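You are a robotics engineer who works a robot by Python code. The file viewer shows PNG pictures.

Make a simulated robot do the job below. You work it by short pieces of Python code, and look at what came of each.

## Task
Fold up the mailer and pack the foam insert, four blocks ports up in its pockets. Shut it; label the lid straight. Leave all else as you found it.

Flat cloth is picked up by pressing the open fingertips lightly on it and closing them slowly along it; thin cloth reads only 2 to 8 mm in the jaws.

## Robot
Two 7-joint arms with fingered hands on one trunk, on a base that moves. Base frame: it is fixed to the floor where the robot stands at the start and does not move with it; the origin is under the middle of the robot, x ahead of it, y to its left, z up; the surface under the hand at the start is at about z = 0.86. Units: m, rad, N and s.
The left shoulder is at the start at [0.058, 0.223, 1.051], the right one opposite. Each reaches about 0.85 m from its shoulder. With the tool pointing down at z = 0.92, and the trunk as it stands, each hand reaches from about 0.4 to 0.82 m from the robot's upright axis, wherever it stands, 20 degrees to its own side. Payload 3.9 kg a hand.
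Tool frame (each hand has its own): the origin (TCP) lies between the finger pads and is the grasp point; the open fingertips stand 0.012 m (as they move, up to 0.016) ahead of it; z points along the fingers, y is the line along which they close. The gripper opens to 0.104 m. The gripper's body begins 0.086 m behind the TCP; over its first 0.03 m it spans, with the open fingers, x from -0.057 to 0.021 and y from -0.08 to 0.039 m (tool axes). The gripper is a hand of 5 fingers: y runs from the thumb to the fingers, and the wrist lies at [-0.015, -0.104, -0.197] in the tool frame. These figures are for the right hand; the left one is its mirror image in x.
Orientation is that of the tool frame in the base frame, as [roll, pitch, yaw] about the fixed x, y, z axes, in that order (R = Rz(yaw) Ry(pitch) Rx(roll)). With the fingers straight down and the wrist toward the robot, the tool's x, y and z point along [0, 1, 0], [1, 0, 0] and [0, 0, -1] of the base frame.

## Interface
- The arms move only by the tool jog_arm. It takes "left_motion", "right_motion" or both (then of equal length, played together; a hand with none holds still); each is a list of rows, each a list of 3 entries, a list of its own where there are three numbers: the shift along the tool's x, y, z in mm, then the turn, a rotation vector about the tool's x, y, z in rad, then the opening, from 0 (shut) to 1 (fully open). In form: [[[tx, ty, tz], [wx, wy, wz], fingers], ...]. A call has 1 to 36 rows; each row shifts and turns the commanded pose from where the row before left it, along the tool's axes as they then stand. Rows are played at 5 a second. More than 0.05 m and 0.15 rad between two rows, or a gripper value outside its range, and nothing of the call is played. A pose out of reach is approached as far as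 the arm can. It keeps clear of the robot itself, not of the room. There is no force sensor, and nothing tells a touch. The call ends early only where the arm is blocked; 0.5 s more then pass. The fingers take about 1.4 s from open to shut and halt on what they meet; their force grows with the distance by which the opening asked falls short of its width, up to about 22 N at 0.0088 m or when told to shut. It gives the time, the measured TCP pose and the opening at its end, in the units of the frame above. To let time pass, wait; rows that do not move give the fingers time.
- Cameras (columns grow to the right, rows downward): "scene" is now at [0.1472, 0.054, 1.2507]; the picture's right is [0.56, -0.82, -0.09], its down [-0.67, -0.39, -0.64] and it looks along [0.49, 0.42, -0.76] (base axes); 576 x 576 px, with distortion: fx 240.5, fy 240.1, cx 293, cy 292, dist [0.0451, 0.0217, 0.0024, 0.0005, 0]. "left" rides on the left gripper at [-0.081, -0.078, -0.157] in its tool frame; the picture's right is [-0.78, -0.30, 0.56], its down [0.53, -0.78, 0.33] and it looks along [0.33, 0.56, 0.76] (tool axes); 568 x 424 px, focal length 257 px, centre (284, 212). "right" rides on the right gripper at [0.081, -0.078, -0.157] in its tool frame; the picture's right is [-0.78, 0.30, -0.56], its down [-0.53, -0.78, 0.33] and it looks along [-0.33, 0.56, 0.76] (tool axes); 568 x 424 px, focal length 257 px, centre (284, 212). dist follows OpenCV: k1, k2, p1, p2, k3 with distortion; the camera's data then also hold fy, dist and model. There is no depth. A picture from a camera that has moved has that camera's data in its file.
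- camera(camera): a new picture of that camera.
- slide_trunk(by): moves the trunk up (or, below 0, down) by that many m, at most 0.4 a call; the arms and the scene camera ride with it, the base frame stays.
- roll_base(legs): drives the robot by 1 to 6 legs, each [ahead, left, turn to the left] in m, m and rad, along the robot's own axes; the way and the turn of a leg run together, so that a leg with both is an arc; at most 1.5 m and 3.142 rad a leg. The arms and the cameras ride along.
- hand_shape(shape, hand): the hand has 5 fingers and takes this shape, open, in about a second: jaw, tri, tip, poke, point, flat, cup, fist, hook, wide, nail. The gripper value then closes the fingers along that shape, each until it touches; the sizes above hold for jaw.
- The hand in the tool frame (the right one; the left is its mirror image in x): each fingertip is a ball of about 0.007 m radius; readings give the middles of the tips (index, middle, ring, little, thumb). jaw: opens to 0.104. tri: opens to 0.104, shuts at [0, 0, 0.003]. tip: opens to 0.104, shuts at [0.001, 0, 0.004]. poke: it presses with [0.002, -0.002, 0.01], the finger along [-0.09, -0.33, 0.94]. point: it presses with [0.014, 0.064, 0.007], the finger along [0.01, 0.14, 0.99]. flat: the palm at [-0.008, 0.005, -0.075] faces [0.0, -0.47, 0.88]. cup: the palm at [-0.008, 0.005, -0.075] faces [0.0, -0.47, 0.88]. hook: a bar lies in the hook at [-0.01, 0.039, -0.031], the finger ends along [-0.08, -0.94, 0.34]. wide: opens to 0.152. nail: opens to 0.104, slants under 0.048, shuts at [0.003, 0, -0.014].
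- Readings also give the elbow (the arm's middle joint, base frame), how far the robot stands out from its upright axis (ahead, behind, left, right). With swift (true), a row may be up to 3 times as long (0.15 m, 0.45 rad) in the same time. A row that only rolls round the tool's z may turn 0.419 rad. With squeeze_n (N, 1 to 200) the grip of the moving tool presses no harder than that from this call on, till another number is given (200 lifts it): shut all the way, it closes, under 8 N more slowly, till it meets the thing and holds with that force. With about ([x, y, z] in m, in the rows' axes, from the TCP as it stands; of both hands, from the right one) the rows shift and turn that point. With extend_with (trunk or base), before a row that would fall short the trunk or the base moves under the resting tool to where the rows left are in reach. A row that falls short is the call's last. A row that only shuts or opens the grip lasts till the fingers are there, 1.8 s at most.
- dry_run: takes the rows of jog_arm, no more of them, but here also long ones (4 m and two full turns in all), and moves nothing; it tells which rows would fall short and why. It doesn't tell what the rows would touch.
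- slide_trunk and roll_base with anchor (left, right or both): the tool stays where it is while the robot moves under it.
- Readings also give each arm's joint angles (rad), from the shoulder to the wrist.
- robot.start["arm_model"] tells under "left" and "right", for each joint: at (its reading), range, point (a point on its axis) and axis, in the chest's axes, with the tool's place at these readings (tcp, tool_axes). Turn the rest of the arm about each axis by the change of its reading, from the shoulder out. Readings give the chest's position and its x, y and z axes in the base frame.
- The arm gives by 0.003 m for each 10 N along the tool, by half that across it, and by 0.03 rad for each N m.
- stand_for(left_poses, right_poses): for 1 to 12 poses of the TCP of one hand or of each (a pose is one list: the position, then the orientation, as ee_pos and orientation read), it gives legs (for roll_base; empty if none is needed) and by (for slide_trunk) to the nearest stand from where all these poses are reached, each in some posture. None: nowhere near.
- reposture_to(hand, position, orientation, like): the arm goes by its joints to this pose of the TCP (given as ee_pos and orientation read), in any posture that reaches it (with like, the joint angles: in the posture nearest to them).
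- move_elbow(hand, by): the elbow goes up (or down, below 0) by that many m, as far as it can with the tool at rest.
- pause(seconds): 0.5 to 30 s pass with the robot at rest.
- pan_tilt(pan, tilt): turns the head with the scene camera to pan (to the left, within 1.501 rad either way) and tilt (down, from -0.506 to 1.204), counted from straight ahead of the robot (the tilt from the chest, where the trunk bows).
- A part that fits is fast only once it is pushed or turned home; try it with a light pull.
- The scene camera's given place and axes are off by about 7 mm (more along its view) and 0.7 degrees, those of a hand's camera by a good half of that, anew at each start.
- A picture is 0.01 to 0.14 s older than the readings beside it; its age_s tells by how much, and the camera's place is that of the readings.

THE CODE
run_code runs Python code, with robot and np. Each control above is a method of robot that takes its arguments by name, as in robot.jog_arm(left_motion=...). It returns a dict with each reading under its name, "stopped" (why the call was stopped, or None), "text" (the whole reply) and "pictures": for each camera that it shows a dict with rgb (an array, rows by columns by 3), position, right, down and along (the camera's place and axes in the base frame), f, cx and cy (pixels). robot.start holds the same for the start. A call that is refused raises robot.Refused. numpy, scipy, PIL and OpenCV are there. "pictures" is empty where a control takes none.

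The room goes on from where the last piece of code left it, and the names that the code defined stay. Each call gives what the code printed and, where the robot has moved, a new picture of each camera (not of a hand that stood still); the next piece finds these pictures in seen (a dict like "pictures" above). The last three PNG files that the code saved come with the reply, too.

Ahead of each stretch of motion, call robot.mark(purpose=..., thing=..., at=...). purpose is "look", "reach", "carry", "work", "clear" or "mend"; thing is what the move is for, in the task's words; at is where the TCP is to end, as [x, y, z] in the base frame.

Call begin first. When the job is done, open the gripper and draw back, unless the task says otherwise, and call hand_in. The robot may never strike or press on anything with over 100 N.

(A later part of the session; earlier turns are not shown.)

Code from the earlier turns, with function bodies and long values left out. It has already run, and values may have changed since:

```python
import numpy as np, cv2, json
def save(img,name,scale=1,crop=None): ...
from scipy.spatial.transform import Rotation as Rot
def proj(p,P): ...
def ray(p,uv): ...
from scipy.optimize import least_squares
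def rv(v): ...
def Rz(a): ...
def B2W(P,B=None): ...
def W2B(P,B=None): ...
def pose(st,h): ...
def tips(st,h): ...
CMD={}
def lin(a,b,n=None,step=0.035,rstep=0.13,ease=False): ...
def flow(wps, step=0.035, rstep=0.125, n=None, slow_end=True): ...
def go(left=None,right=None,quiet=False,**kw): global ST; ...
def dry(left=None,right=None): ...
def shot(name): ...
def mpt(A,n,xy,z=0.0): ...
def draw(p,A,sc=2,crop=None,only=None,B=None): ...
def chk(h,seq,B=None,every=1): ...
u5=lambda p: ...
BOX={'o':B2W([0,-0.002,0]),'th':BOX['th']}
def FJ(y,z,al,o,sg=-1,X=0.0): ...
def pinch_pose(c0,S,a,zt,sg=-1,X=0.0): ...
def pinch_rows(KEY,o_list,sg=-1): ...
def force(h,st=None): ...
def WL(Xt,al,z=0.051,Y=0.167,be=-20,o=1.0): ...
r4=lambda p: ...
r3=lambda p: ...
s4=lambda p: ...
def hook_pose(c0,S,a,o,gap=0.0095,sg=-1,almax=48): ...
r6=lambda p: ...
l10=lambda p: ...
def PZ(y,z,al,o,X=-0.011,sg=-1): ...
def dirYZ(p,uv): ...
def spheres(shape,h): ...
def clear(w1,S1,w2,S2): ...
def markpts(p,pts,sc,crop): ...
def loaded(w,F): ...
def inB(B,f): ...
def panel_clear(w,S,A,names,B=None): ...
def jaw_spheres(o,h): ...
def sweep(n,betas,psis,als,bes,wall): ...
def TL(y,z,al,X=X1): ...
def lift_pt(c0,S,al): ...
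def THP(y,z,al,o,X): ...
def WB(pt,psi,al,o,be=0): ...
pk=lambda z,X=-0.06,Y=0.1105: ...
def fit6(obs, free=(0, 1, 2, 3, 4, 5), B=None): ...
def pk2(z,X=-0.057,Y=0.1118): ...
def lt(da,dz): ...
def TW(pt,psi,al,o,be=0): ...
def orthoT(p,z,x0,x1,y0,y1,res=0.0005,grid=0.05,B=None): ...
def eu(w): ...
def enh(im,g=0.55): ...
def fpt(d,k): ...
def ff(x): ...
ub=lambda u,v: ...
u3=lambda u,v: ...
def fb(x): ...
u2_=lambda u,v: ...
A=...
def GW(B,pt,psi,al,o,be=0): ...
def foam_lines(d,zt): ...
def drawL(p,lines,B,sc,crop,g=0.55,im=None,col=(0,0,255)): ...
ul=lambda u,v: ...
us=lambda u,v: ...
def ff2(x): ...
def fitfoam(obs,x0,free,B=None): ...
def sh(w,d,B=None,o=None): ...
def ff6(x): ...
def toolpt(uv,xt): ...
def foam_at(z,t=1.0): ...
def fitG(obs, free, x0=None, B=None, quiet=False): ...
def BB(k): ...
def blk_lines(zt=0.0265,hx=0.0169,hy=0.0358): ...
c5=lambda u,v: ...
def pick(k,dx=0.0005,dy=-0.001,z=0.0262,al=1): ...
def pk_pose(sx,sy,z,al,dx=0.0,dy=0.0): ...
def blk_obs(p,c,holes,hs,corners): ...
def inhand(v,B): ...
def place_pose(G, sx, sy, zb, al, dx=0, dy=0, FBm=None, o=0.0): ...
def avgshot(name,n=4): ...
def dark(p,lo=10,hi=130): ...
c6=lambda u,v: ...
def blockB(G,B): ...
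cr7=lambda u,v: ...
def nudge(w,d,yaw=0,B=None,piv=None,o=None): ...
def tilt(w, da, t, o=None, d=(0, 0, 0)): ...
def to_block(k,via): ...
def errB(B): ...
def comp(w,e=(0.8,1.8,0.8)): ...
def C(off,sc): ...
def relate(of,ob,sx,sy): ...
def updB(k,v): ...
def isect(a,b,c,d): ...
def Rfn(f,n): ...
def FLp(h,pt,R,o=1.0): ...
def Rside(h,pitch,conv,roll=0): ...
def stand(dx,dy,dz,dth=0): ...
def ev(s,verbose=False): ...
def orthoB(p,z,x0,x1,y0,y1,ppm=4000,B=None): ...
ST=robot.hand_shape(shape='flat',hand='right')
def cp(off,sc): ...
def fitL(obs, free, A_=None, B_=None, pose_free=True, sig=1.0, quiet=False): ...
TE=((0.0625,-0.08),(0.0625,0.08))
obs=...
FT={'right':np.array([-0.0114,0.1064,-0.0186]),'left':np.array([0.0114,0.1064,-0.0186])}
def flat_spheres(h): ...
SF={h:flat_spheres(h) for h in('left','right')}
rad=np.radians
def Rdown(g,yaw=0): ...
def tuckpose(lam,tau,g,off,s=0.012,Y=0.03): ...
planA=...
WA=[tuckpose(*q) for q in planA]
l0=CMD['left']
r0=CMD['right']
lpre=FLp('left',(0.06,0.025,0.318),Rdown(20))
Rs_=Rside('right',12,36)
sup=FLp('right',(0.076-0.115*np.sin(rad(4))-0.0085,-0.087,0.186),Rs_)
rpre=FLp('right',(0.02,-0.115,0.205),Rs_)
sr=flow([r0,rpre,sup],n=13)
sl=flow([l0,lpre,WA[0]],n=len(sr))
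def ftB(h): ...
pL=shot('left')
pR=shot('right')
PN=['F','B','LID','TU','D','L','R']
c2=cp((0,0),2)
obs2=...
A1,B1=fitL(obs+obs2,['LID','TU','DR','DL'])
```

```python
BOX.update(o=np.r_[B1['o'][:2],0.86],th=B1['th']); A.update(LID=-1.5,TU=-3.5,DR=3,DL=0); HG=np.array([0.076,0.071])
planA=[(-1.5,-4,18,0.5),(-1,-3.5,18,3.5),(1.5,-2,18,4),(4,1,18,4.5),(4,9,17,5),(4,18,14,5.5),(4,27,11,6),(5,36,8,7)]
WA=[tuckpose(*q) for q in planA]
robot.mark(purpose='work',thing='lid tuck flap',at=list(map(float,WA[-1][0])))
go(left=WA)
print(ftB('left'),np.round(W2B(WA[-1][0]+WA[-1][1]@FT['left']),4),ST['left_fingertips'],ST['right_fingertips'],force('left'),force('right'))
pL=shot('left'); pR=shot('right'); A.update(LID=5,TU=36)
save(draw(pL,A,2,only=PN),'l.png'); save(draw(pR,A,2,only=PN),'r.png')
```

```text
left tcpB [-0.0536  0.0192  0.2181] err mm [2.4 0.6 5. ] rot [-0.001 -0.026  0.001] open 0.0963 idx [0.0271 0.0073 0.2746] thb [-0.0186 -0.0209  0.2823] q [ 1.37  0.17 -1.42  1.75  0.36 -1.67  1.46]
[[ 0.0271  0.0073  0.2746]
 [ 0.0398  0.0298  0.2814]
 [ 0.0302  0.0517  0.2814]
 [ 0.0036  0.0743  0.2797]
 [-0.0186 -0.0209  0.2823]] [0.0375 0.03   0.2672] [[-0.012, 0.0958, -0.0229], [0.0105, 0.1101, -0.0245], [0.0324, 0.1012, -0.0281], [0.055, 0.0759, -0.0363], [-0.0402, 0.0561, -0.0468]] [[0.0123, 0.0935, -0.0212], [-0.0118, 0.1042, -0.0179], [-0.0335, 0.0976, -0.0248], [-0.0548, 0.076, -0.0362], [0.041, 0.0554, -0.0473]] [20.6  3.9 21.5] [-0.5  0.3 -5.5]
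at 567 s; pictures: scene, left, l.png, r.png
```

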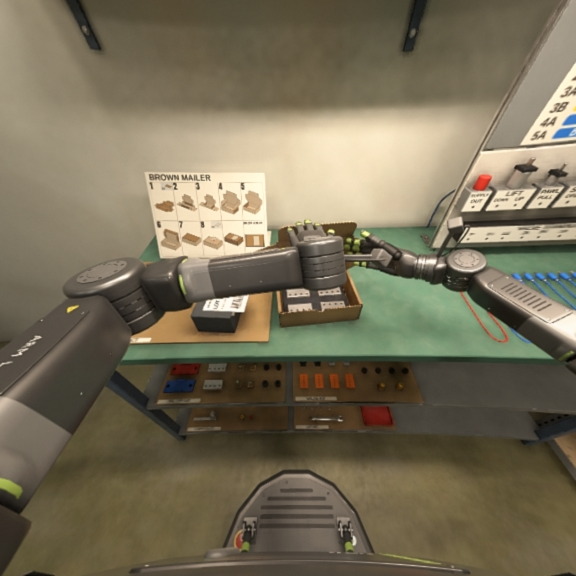

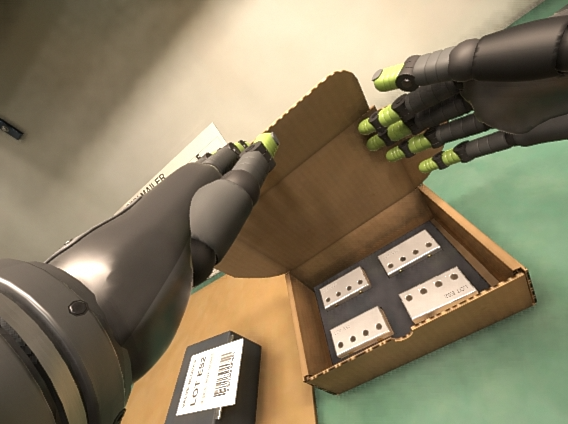

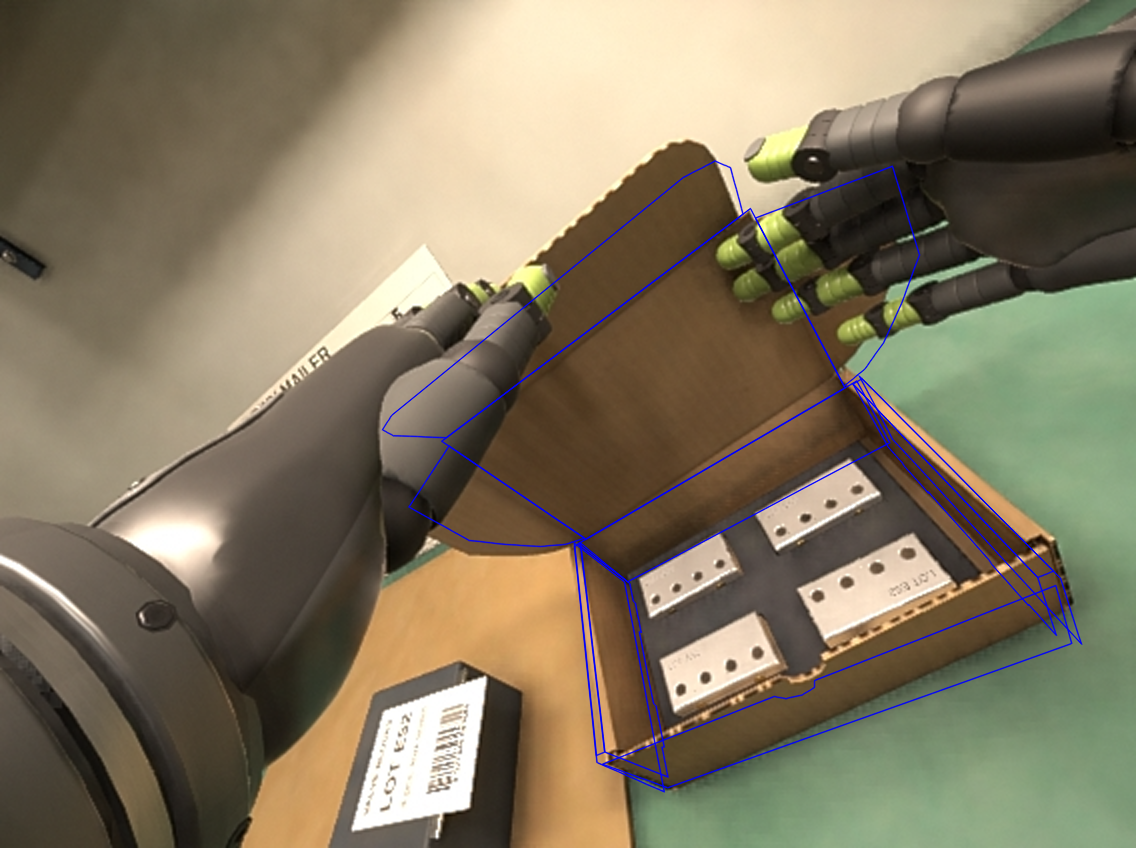

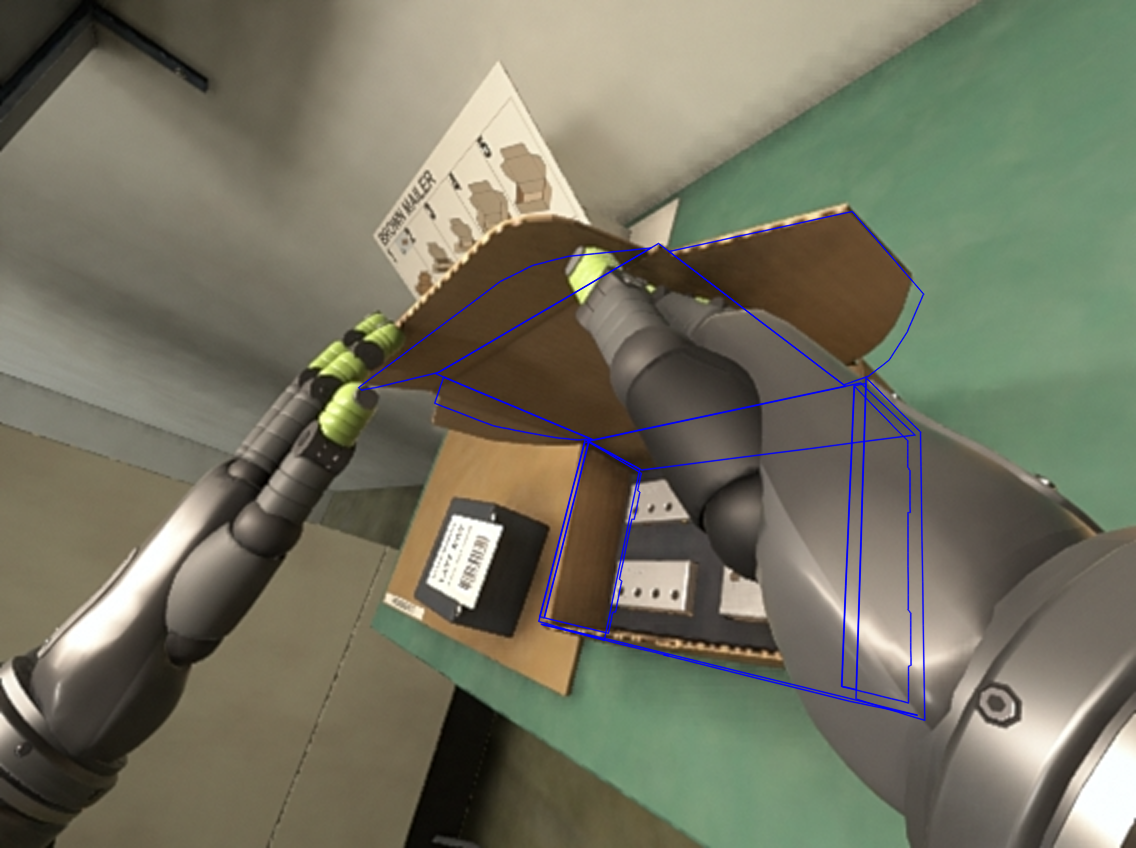

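```python
pS=shot('scene')
save(pL['rgb'],'l.png',4,(250,50,560,410)); save(pR['rgb'],'r.png',4,(160,80,480,360)); save(pS['rgb'],'s.png',8,(265,210,385,335))
```

```text
at 567 s; pictures: l.png, r.png, s.png
```

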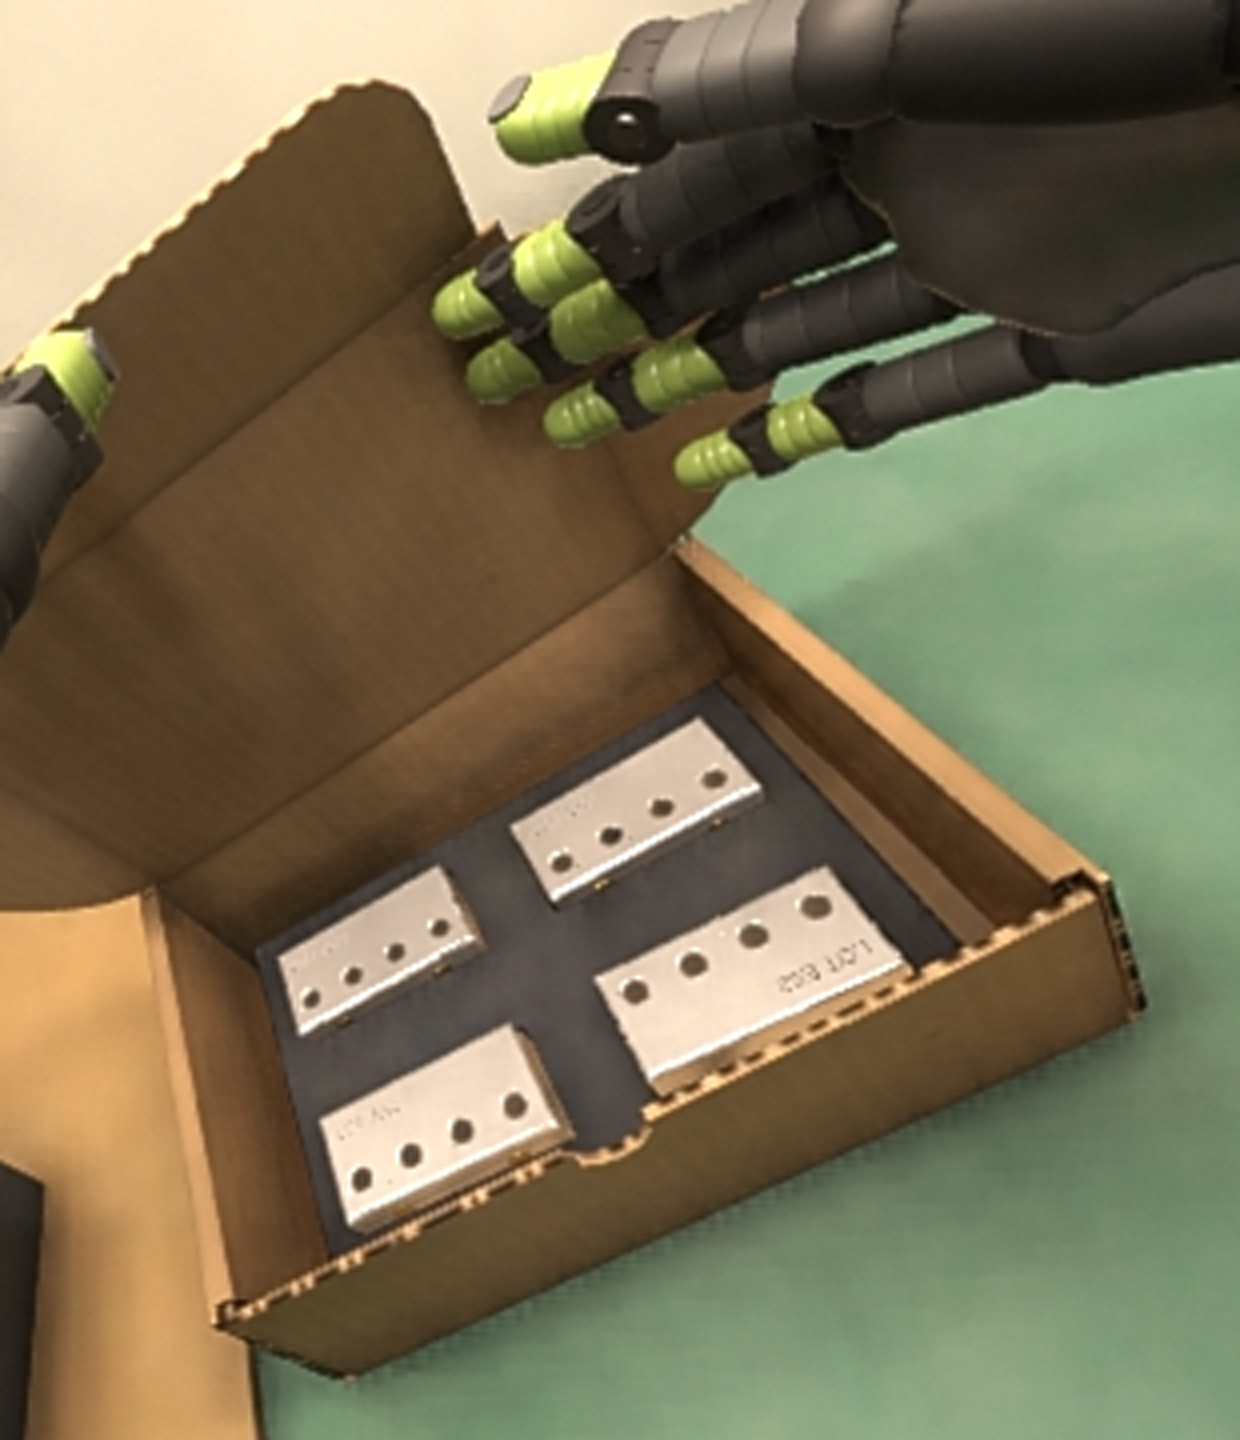

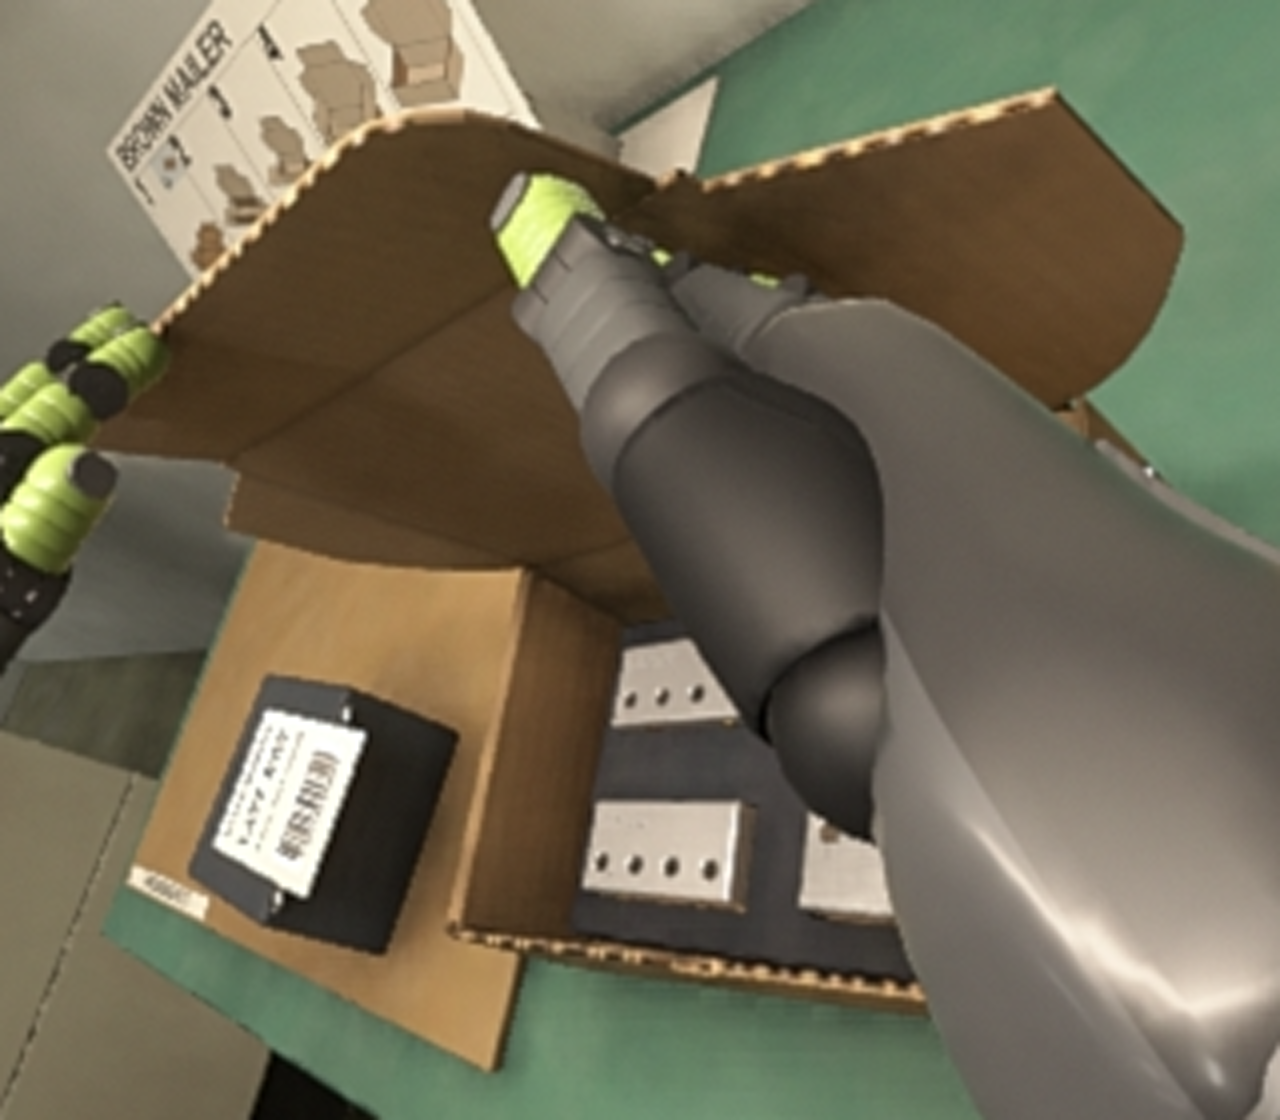

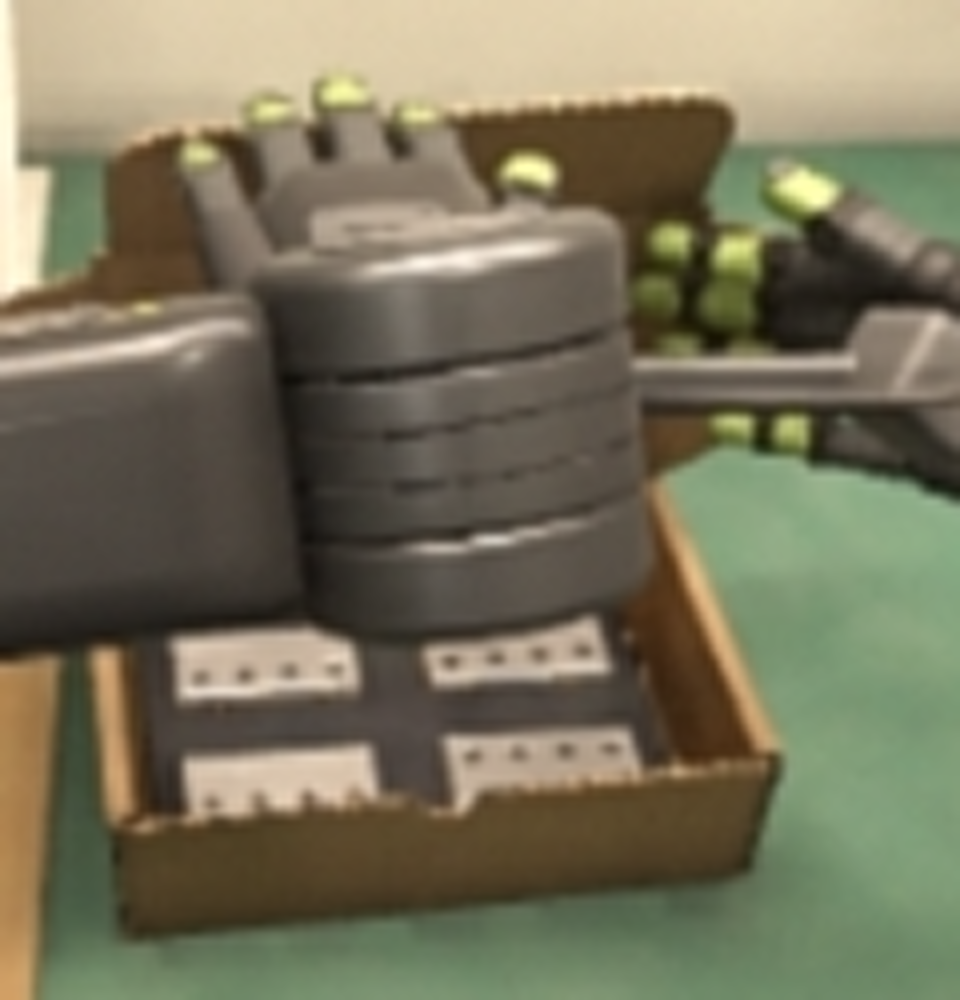

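```python
def fitT(obs,free,A_=None,B_=None,sig=1.0,tilt_w=0.3):
    A_=dict(A_ or A); B_=dict(B_ or BOX); pics=[]
    for o in obs:
        if not any(o[0] is q for q in pics): pics.append(o[0])
    n=len(free)
    def f(x):
        Aa={**A_,**dict(zip(free,x[:n]))}; d=x[n:n+6]; R=Rz(rad(d[2]))@rv(rad([d[4],d[5],0])); t=np.array([d[0],d[1],d[3]])/1000; out=[]
        for p,pn,ab,uv in obs:
            i=[k for k,q in enumerate(pics) if q is p][0]; uv=uv+x[n+6+2*i:n+8+2*i]; ab=np.array(ab,float)
            if ab.ndim==1: out+=list(proj(p,B2W(R@mpt(Aa,pn,ab)+t,B_))[0]-uv)
            else:
                W=B2W([R@mpt(Aa,pn,q)+t for q in ab],B_); nn=np.cross(W[0]-p['position'],W[1]-p['position']); nn/=np.linalg.norm(nn); out.append(250*nn@ray(p,uv)[0])
        return np.r_[out,d*[0.02,0.02,0.05,0.3,tilt_w,tilt_w],x[n+6:]/sig]
    r=least_squares(f,np.r_[[A_.get(k,0) for k in free],np.zeros(6+2*len(pics))])
    print(dict(zip(free,np.round(r.x[:n],1).tolist())),'dX,dY,dyaw,dz,roll,pitch',np.round(r.x[n:n+6],1),'shifts',np.round(r.x[n+6:],1),'\nres',np.round(r.fun[:-6-2*len(pics)],1))
cl,cr,cs=cp((250,50),4),cp((160,80),4),cp((265,210),8)
CR=((0.15,-0.1),(0.15,0.1))
obs=[(pL,'LID',(0.150,-0.107),cl(497,224)),(pL,'TU',TE,cl(70,308)),(pL,'TU',TE,cl(290,118)),(pL,'LID',CR,cl(120,530)),(pL,'LID',(0,-0.107),cl(672,548)),(pL,'LID',(0,0.107),cl(163,882)),(pL,'F',(0.0697,0.115),cl(1095,885)),(pL,'F',(0.0697,-0.115),cl(228,1320)),(pL,'F',(0,0.115),cl(1135,1008)),(pL,'F',(0,-0.115),cl(348,1372)),
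 (pR,'DR',(0.061,0.124),cr(1054,92)),(pR,'DR',(0.061,0.067),cr(1185,235)),(pR,'LID',(0.150,-0.107),cr(682,172)),(pR,'LID',(0.150,0.107),cr(224,464)),(pR,'TU',TE,cr(180,310)),(pR,'TU',TE,cr(330,155)),(pR,'F',(0.0697,-0.115),cr(458,933)),(pR,'LID',(0,0.107),cr(535,568)),(pR,'DL',(0.061,-0.124),cr(224,526)),
 (pS,'TU',TE,cs(170,133)),(pS,'TU',TE,cs(680,97)),(pS,'F',(0.0697,0.115),cs(770,757)),(pS,'F',(0.0697,-0.115),cs(125,823)),(pS,'F',(0,0.115),cs(745,868)),(pS,'F',(0,-0.115),cs(130,935))]
fitT(obs,['LID','TU','DR','DL'])
A1,B1=fitL(obs,['LID','TU','DR','DL']); print(W2B(B2W(mpt(A1,'TU',(0.0625,-0.03)),B1)),W2B(B2W(mpt(A1,'TU',(0.0625,0.03)),B1)))
print(W2B(tips(ST,'left'),B1).round(4),W2B(tips(ST,'right'),B1).round(4))
print(panel_clear([*pose(ST,'right')],SF['right'],A1,['LID','TU','DR'],B1))
```

```text
{'LID': 10.9, 'TU': 11.7, 'DR': 4.9, 'DL': 0.2} dX,dY,dyaw,dz,roll,pitch [ 4.9 -2.6  4.1  1.  -0.3  1. ] shifts [-0.4  1.4 -0.4 -0.1  0.1  0.4] 
res [-0.4 -0.6  1.4  0.3 -1.3 -2.8  1.3  1.5 -0.4 -0.5 -0.  -0.2 -0.2 -0.8  1.3  2.6 -0.2  0.6  0.   1.9 -0.2 -1.5  0.4 -0.1  0.8 -0.9 -0.4 -1.8  0.6  2.3 -0.7
 -0.9 -0.1  0.  -0.6  0.5 -0.1 -0.1 -0.  -0.9  0.7  0.5  0.3]
{'LID': np.float64(10.2), 'TU': np.float64(12.0), 'DR': np.float64(5.0), 'DL': np.float64(-0.1)} dX,dY,dyaw,dz [ 6.2 -1.8  4.2  0.8] shifts [-0.9  1.3 -0.8 -0.1 -0.1  0.5] 
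res [ 0.1 -1.   1.3  0.5 -1.6 -3.   1.2  1.  -0.6 -0.4  1.   0.6  0.3 -2.1  1.2  2.9 -0.7  1.   0.   1.9 -0.2 -1.4  0.3 -0.7  0.8 -1.  -0.3 -1.   0.9  1.8 -0.9
 -1.5 -0.2 -0.2 -0.6  0.5  0.3  0.1  0.2 -1.1  0.6  0.5  0.1]
[ 0.0327 -0.0299  0.2779] [0.0283 0.0299 0.2779]
[[ 0.0215  0.0075  0.2738]
 [ 0.0358  0.0291  0.2805]
 [ 0.0279  0.0516  0.2806]
 [ 0.003   0.0761  0.2789]
 [-0.0261 -0.0173  0.2815]] [[ 0.0398 -0.0895  0.2104]
 [ 0.0459 -0.0884  0.1845]
 [ 0.0361 -0.0981  0.1652]
 [ 0.0119 -0.1129  0.1495]
 [ 0.0092 -0.114   0.2481]]
{'LID': -0.0018, 'TU': 0.0028, 'DR': 0.0084}
at 567 s; pictures: none, as the robot has not moved
```

```python
BOX.update(o=np.r_[B1['o'][:2],0.86],th=B1['th']); A.update(LID=10,TU=11,DR=3,DL=0); HG=np.array([0.0765,0.071])
def tuckpose(lam,tau,g,off,s=0.006,Y=0.029,yaw=-4.0):
    th=rad(lam+tau); cr_=HG+0.150*np.array([-np.sin(rad(lam)),np.cos(rad(lam))]); u=np.array([-np.sin(th),np.cos(th)]); m=np.array([np.cos(th),np.sin(th)])
    f=np.array([np.cos(rad(g)),-np.sin(rad(g))]); up=np.array([np.sin(rad(g)),np.cos(rad(g))])
    if lam+tau<=90-g: E=cr_+0.0615*u+0.0012*m; Cc=E+s*f+0.006*up
    else: a=0.0615-s-0.007*rad(lam+tau-90+g); E=cr_+a*u+0.0012*m; Cc=E+0.006*m
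    Cd=Cc.copy(); Cc=Cc+off/1000*np.array([0.1,-1.0])
    return FLp('left',(Cc[0],Y,Cc[1]),Rdown(g,yaw)),Cd
l0=CMD['left']; r0=CMD['right']; print('now cmd',W2B(l0[0]+l0[1]@FT['left']),'model',tuckpose(10,11,8,14)[1])
planA=[(9,15,8,17),(8,21,7,19),(7,30,6,17),(7,42,5,13),(8,54,4,12),(10,66,3,12),(11,78,2,12),(12,90,2,13),(12,100,2,14)]
WA=[tuckpose(*q)[0] for q in planA]
for q,w in zip(planA,WA): print(q,np.round(W2B(w[0]+w[1]@FT['left']),4),tuckpose(*q)[1].round(4))
RB0=Rside('right',35,12)
rmid=FLp('right',(0.018,-0.135,0.185),r0[1]@rv(0.35*Rot.from_matrix(r0[1].T@RB0).as_rotvec())); rend=FLp('right',(0.03,-0.205,0.178),RB0)
sr=[r0,r0]+flow([r0,rmid,rend],n=7); print(len(sr))
for q,w,wl in zip(planA,sr,WA): print(panel_clear(w,SF['right'],{**A,'LID':q[0],'TU':q[1]},['TU','LID','DR']),round(clear(w,SF['right'],wl,SF['left']),3))
chk('left',WA,every=4)
```

```text
now cmd [0.0336 0.0294 0.2672] model [0.0363 0.2817]
(9, 15, 8, 17) [0.0376 0.029  0.2639] [0.0359 0.2809]
(8, 21, 7, 19) [0.0354 0.029  0.2601] [0.0335 0.2791]
(7, 30, 6, 17) [0.0305 0.029  0.2581] [0.0288 0.2751]
(7, 42, 5, 13) [0.0204 0.029  0.2536] [0.0191 0.2666]
(8, 54, 4, 12) [0.0095 0.029  0.243 ] [0.0083 0.255 ]
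(10, 66, 3, 12) [-0.0014  0.029   0.2284] [-0.0026  0.2404]
(11, 78, 2, 12) [-0.0062  0.029   0.2144] [-0.0074  0.2264]
(12, 90, 2, 13) [-0.0075  0.029   0.2006] [-0.0088  0.2136]
(12, 100, 2, 14) [-0.0047  0.029   0.1907] [-0.0061  0.2047]
9
{'TU': 0.0041, 'LID': 0.0004, 'DR': 0.0097} 0.085
{'TU': 0.0064, 'LID': 0.0024, 'DR': 0.0112} 0.085
{'TU': 0.0189, 'LID': 0.0179, 'DR': 0.018} 0.095
{'TU': 0.0331, 'LID': 0.0366, 'DR': 0.0308} 0.112
{'TU': 0.0444, 'LID': 0.0497, 'DR': 0.0325} 0.13
{'TU': 0.0578, 'LID': 0.0612, 'DR': 0.0289} 0.148
{'TU': 0.0735, 'LID': 0.0739, 'DR': 0.0278} 0.165
{'TU': 0.086, 'LID': 0.0836, 'DR': 0.0287} 0.179
{'TU': 0.0929, 'LID': 0.0893, 'DR': 0.0314} 0.185
0 [ 1.59  0.17 -1.68  1.72  0.58 -1.53  1.67] e0.0000 el [-0.24  0.48  0.39] wr [-0.21  0.18  0.36]
4 [ 1.46  0.17 -1.67  1.81  0.38 -1.64  1.71] e0.0000 el [-0.24  0.48  0.35] wr [-0.25  0.18  0.32]
8 [ 0.65  0.02 -1.03  1.79 -0.4  -1.57  1.02] e0.0000 el [-0.36  0.44  0.13] wr [-0.26  0.18  0.26]
at 567 s; pictures: none, as the robot has not moved
```

```python
sr=[r0,r0,r0]+flow([r0,rmid,rend],n=7)
robot.mark(purpose='work',thing='lid tuck flap',at=list(map(float,WA[-1][0])))
go(left=WA,right=sr)
print(ftB('left'),ST['left_fingertips'])
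pL=shot('left'); pR=shot('right'); A.update(LID=12,TU=100)
save(draw(pL,A,2,only=PN),'l.png'); save(draw(pR,A,2,only=PN),'r.png')
```

```text
left tcpB [-0.0918  0.0254  0.1298] err mm [0.9 1.7 2.6] rot [ 0.001 -0.013  0.003] open 0.0 idx [-0.0173  0.0097  0.1964] thb [-0.0656 -0.0168  0.1968] q [ 1.22  0.17 -1.62  1.8   0.1  -1.68  1.65]
right tcpB [-0.0448 -0.1538  0.2359] err mm [ 0.8 -0.7 -0.2] rot [ 0.001 -0.008 -0.007] open 0.0 idx [ 0.0331 -0.2019  0.205 ] thb [ 0.013  -0.2111  0.2546] q [ 1.26  1.1  -1.3   1.57  2.   -0.64  1.17]
[[-0.0173  0.0097  0.1964]
 [-0.0041  0.0286  0.1976]
 [-0.0126  0.0532  0.195 ]
 [-0.0369  0.0767  0.1966]
 [-0.0656 -0.0168  0.1968]] [[-0.0106, 0.0973, -0.0254], [0.0092, 0.1085, -0.021], [0.0331, 0.0983, -0.0233], [0.055, 0.0759, -0.0363], [-0.0402, 0.0561, -0.0468]]
at 569 s; pictures: scene, right, left, l.png, r.png
```

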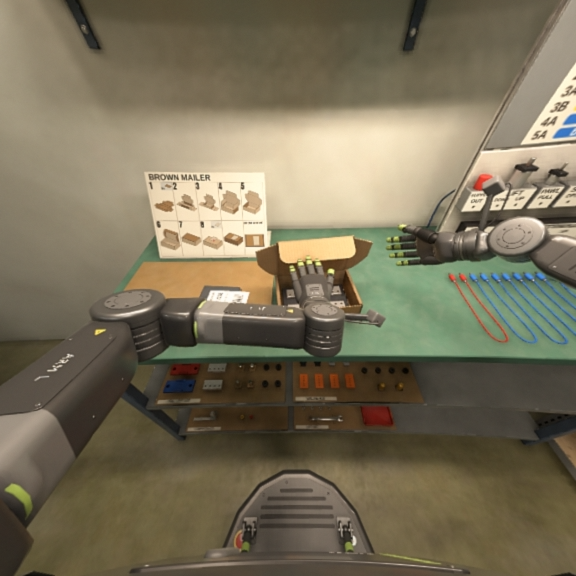

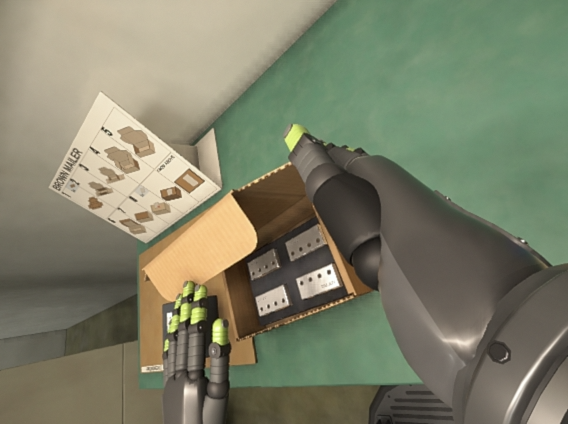

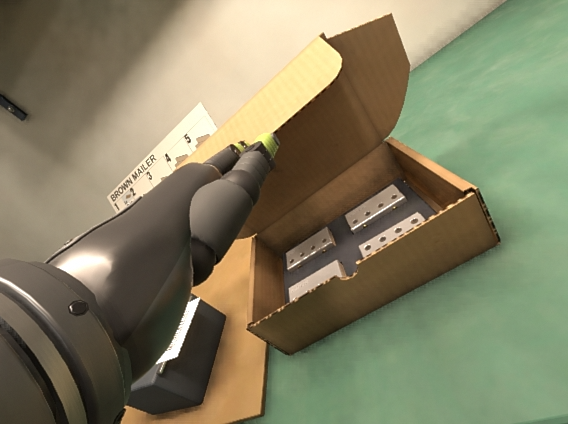

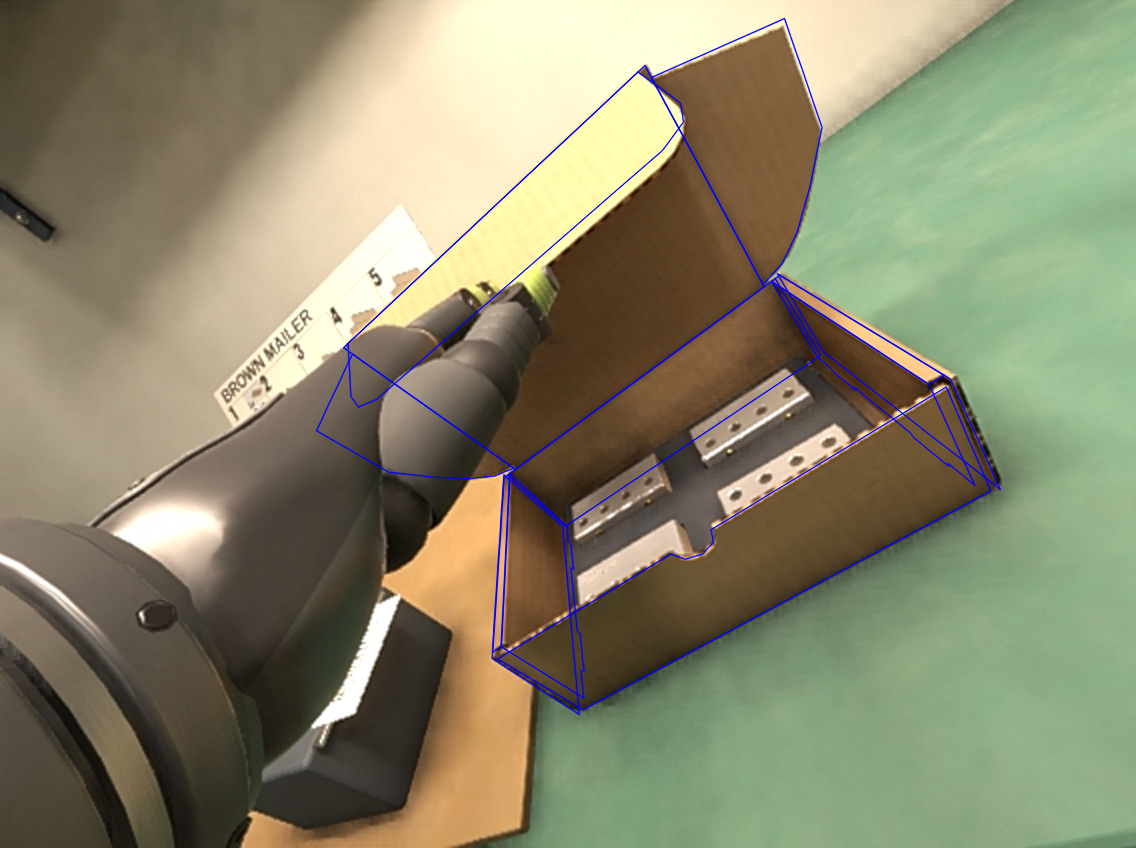

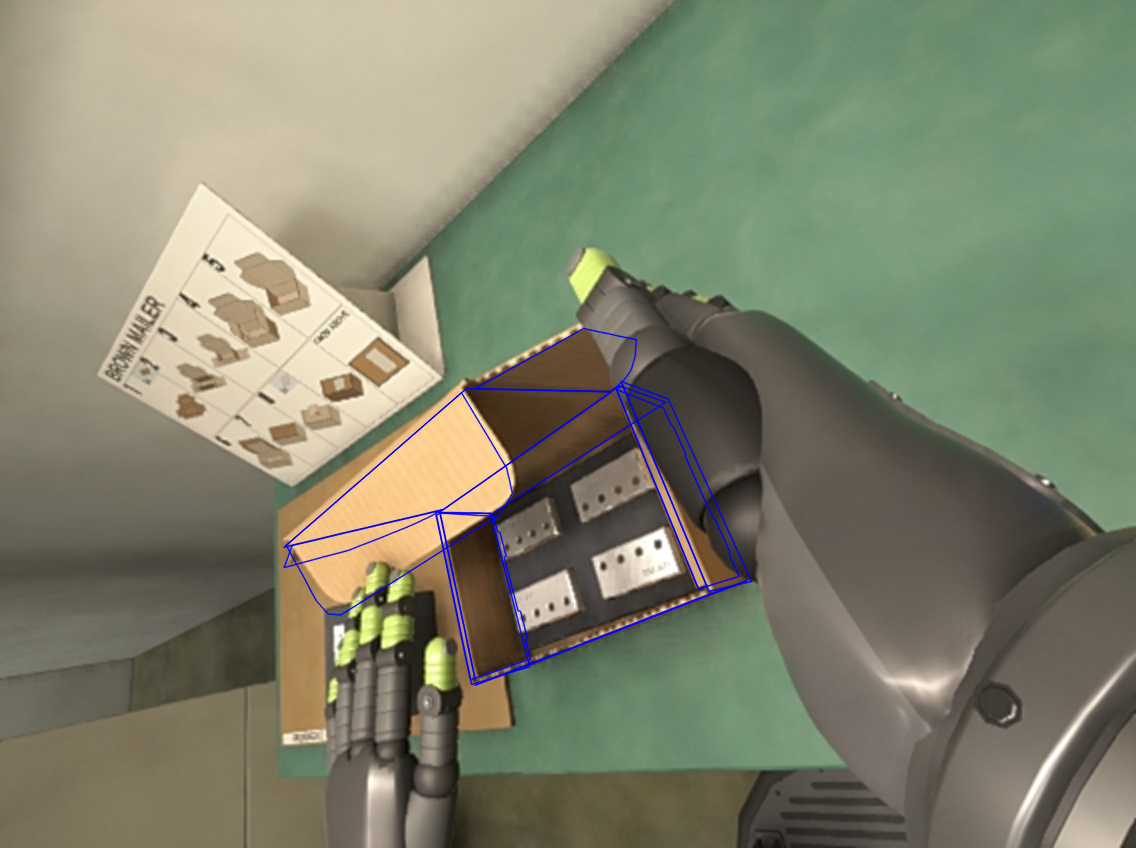

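```python
planA=[(12,116,2,8),(12,124,2,8),(12,131,2,8.5),(12,136,2,9)]
WA=[tuckpose(*q,s=0.005)[0] for q in planA]
robot.mark(purpose='work',thing='lid tuck flap',at=list(map(float,WA[-1][0])))
go(left=WA+[WA[-1]]*14)
print(ftB('left'),ST['left_fingertips'])
pL=shot('left'); pR=shot('right'); A.update(LID=12,TU=136)
save(draw(pL,A,2,only=PN),'l.png'); save(draw(pR,A,2,only=PN),'r.png')
LB0=Rside('left',35,12)
def mixR(R0,R1,t): return R0@rv(t*Rot.from_matrix(R0.T@R1).as_rotvec())
b1=tuckpose(11,115,2,3,s=0.005)[0]; b2=tuckpose(9,88,2,0,s=0.003)[0]
b3=FLp('left',(-0.022,0.06,0.243),mixR(b2[1],LB0,0.15)); b4=FLp('left',(-0.015,0.14,0.225),mixR(b2[1],LB0,0.6)); lend=FLp('left',(0.03,0.205,0.178),LB0)
sl=lin(CMD['left'],b1,n=2)+lin(b1,b2,n=2)+flow([b2,b3,b4,lend]); print(len(sl))
for w in sl[3:]: print(panel_clear(w,SF['left'],{**A,'LID':5,'TU':62},['TU','LID','DL']))
chk('left',sl,every=4); dry(left=sl)
```

```text
left tcpB [-0.0722  0.0249  0.1076] err mm [1.7 1.1 0.3] rot [0.002 0.001 0.002] open 0.0 idx [0.0031 0.009  0.1731] thb [-0.0452 -0.0174  0.1742] q [ 1.2   0.17 -1.62  1.72  0.08 -1.6   1.65]
[[ 0.0031  0.009   0.1731]
 [ 0.015   0.0292  0.1716]
 [ 0.0079  0.0525  0.1718]
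 [-0.0164  0.0761  0.1737]
 [-0.0452 -0.0174  0.1742]] [[-0.0106, 0.0973, -0.0254], [0.0103, 0.106, -0.0194], [0.0331, 0.0983, -0.0233], [0.055, 0.0759, -0.0363], [-0.0402, 0.0561, -0.0468]]
19
{'TU': 0.0189, 'LID': 0.0582, 'DL': 0.0858}
{'TU': 0.0145, 'LID': 0.0667, 'DL': 0.0884}
{'TU': 0.0175, 'LID': 0.0772, 'DL': 0.093}
{'TU': 0.0166, 'LID': 0.0775, 'DL': 0.0878}
{'TU': 0.015, 'LID': 0.0762, 'DL': 0.0819}
{'TU': 0.016, 'LID': 0.0745, 'DL': 0.0776}
{'TU': 0.0196, 'LID': 0.0726, 'DL': 0.0748}
{'TU': 0.024, 'LID': 0.0718, 'DL': 0.0736}
{'TU': 0.0267, 'LID': 0.0731, 'DL': 0.0727}
{'TU': 0.0334, 'LID': 0.0765, 'DL': 0.0717}
{'TU': 0.0427, 'LID': 0.0767, 'DL': 0.0678}
{'TU': 0.0525, 'LID': 0.0761, 'DL': 0.0608}
{'TU': 0.064, 'LID': 0.0778, 'DL': 0.0522}
{'TU': 0.0781, 'LID': 0.0827, 'DL': 0.0454}
{'TU': 0.0895, 'LID': 0.0888, 'DL': 0.0402}
{'TU': 0.0959, 'LID': 0.0929, 'DL': 0.0395}
0 [ 0.76  0.08 -1.13  1.75 -0.3  -1.57  1.15] e0.0000 el [-0.34  0.45  0.15] wr [-0.25  0.18  0.25]
4 [ 0.69  0.   -0.97  1.9  -0.33 -1.69  1.01] e0.0000 el [-0.35  0.43  0.14] wr [-0.27  0.19  0.3 ]
8 [ 1.39  0.4  -1.49  2.08  0.48 -1.59  2.07] e0.0000 el [-0.26  0.56  0.33] wr [-0.27  0.25  0.36]
12 [ 1.02  0.55 -1.04  2.16  0.5  -1.48  2.09] e0.0000 el [-0.32  0.6   0.24] wr [-0.26  0.33  0.36]
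16 [ 0.65  0.53 -0.53  2.08  0.65 -1.28  2.  ] e0.0000 el [-0.38  0.6   0.17] wr [-0.22  0.42  0.34]
18 [ 0.58  0.51 -0.41  2.02  0.74 -1.21  1.97] e0.0000 el [-0.39  0.6   0.15] wr [-0.2   0.44  0.33]
every row is in reach
left fingertips at the last pose, as now bent (base frame): [[0.468, 0.27, 1.063], [0.464, 0.269, 1.039], [0.444, 0.266, 1.026], [0.411, 0.261, 1.023], [0.447, 0.267, 1.114]]
at 573 s; pictures: scene, left, l.png, r.png
```

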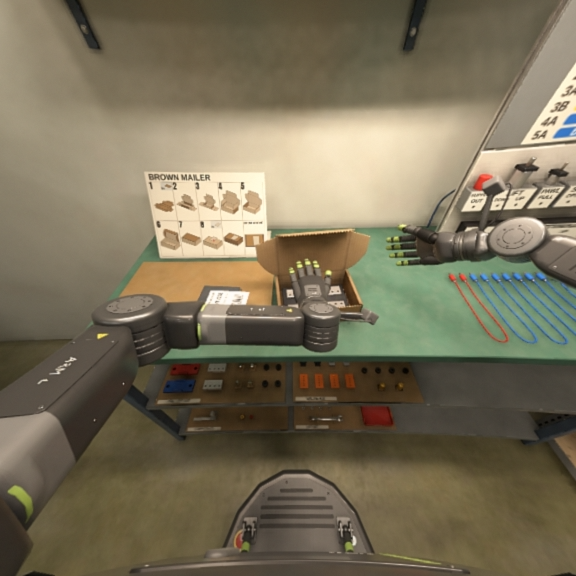

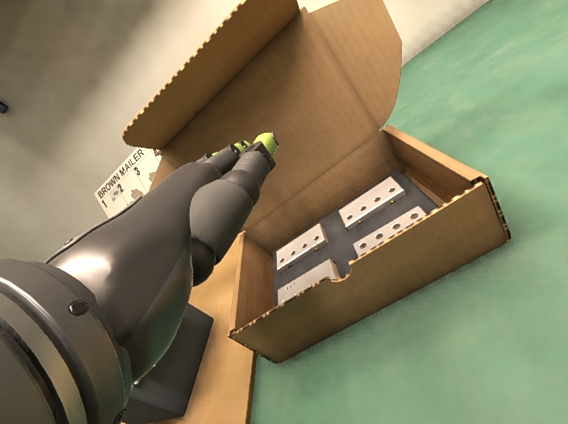

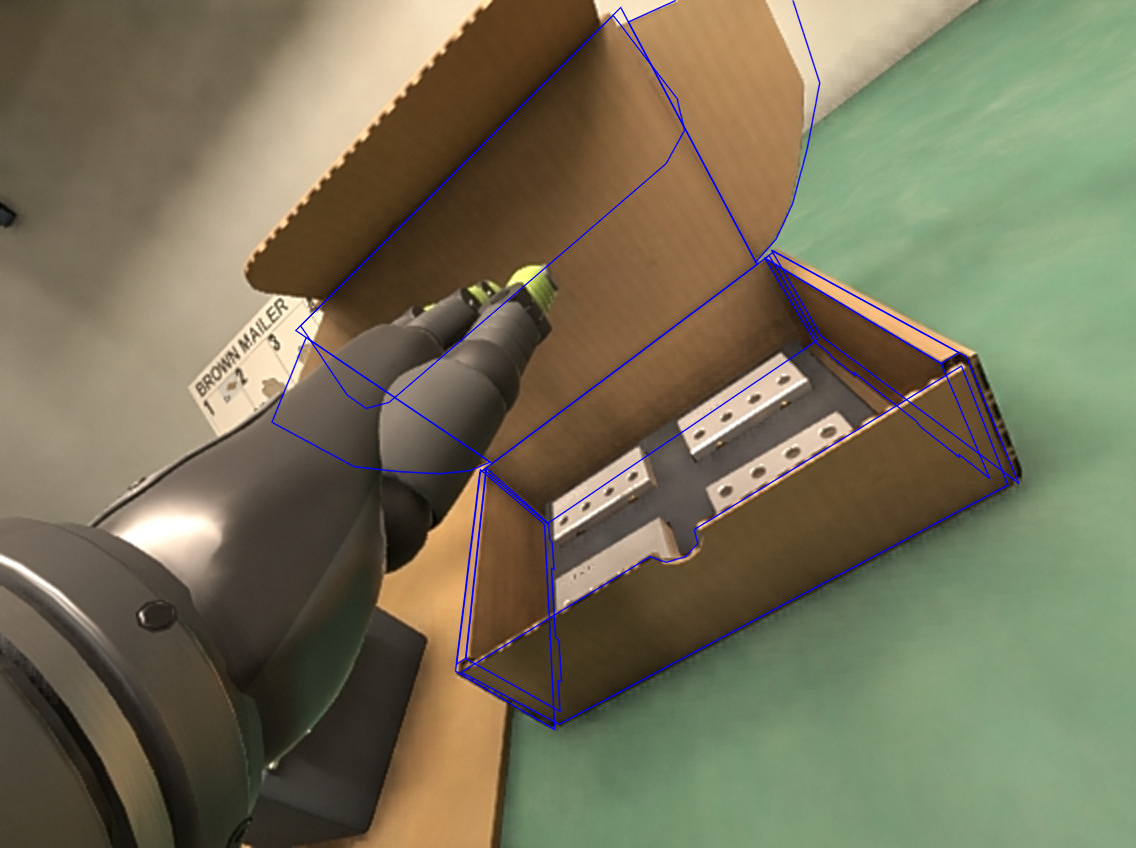

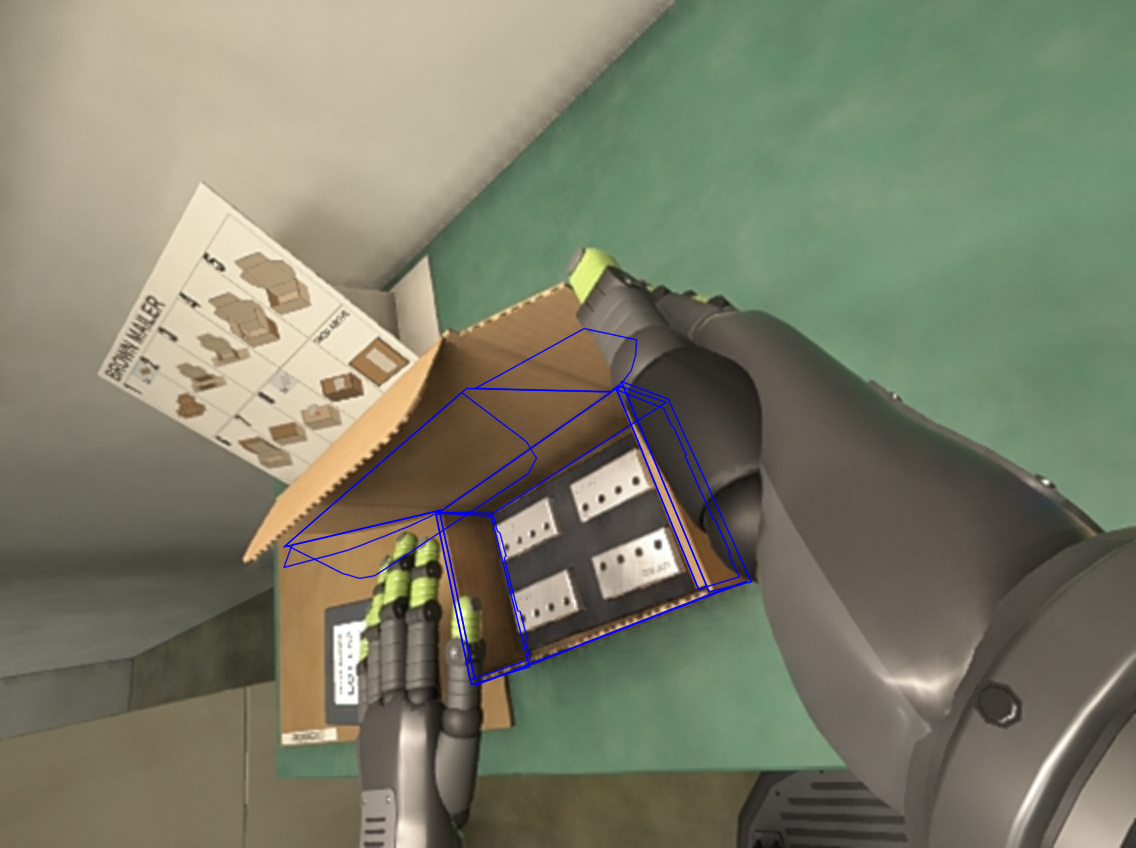

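```python
obs=[(pL,'TU',TE,c2(290,212)),(pL,'TU',TE,c2(470,22)),(pL,'LID',(0.150,-0.107),c2(601,14)),(pL,'DR',(0.061,0.067),c2(804,85)),(pL,'LID',(0,-0.107),c2(757,262)),(pL,'LID',(0,0.107),c2(492,462)),(pL,'F',(0.0697,0.115),c2(970,360)),(pL,'F',(0.0697,-0.115),c2(462,668)),(pL,'F',(0,-0.115),c2(557,725)),
 (pR,'LID',(0.150,-0.107),c2(447,332)),(pR,'TU',TE,c2(262,552)),(pR,'TU',TE,c2(380,445)),(pR,'F',(0.0697,-0.115),c2(475,683)),(pR,'DR',((0,0.144),(0.061,0.124)),c2(560,287)),(pR,'LID',CR,c2(400,372)),(pR,'LID',CR,c2(290,485)),(pR,'LID',(0,0.107),c2(445,513))]
A.update(LID=2,TU=50)
A1,B1=fitL(obs,['LID','TU','DR'])
save(draw(pL,A1,2,only=PN,B=B1),'l.png'); save(draw(pR,A1,2,only=PN,B=B1),'r.png')
```

```text
{'LID': np.float64(-1.7), 'TU': np.float64(63.6), 'DR': np.float64(7.2)} dX,dY,dyaw,dz [-0.2 -1.4  0.5 -0.3] shifts [ 0.7  0.1  0.3 -0.2] 
res [ 1.  -0.4  1.4 -0.7  0.2 -3.1 -0.4  0.5 -0.3  0.7 -2.8  0.6  0.5  2.1  1.9 -0.2 -0.1 -1.2  0.  -0.4  0.3  1.5  0.1  1.4  0.6 -0.9 -1.4]
at 573 s; pictures: l.png, r.png
```

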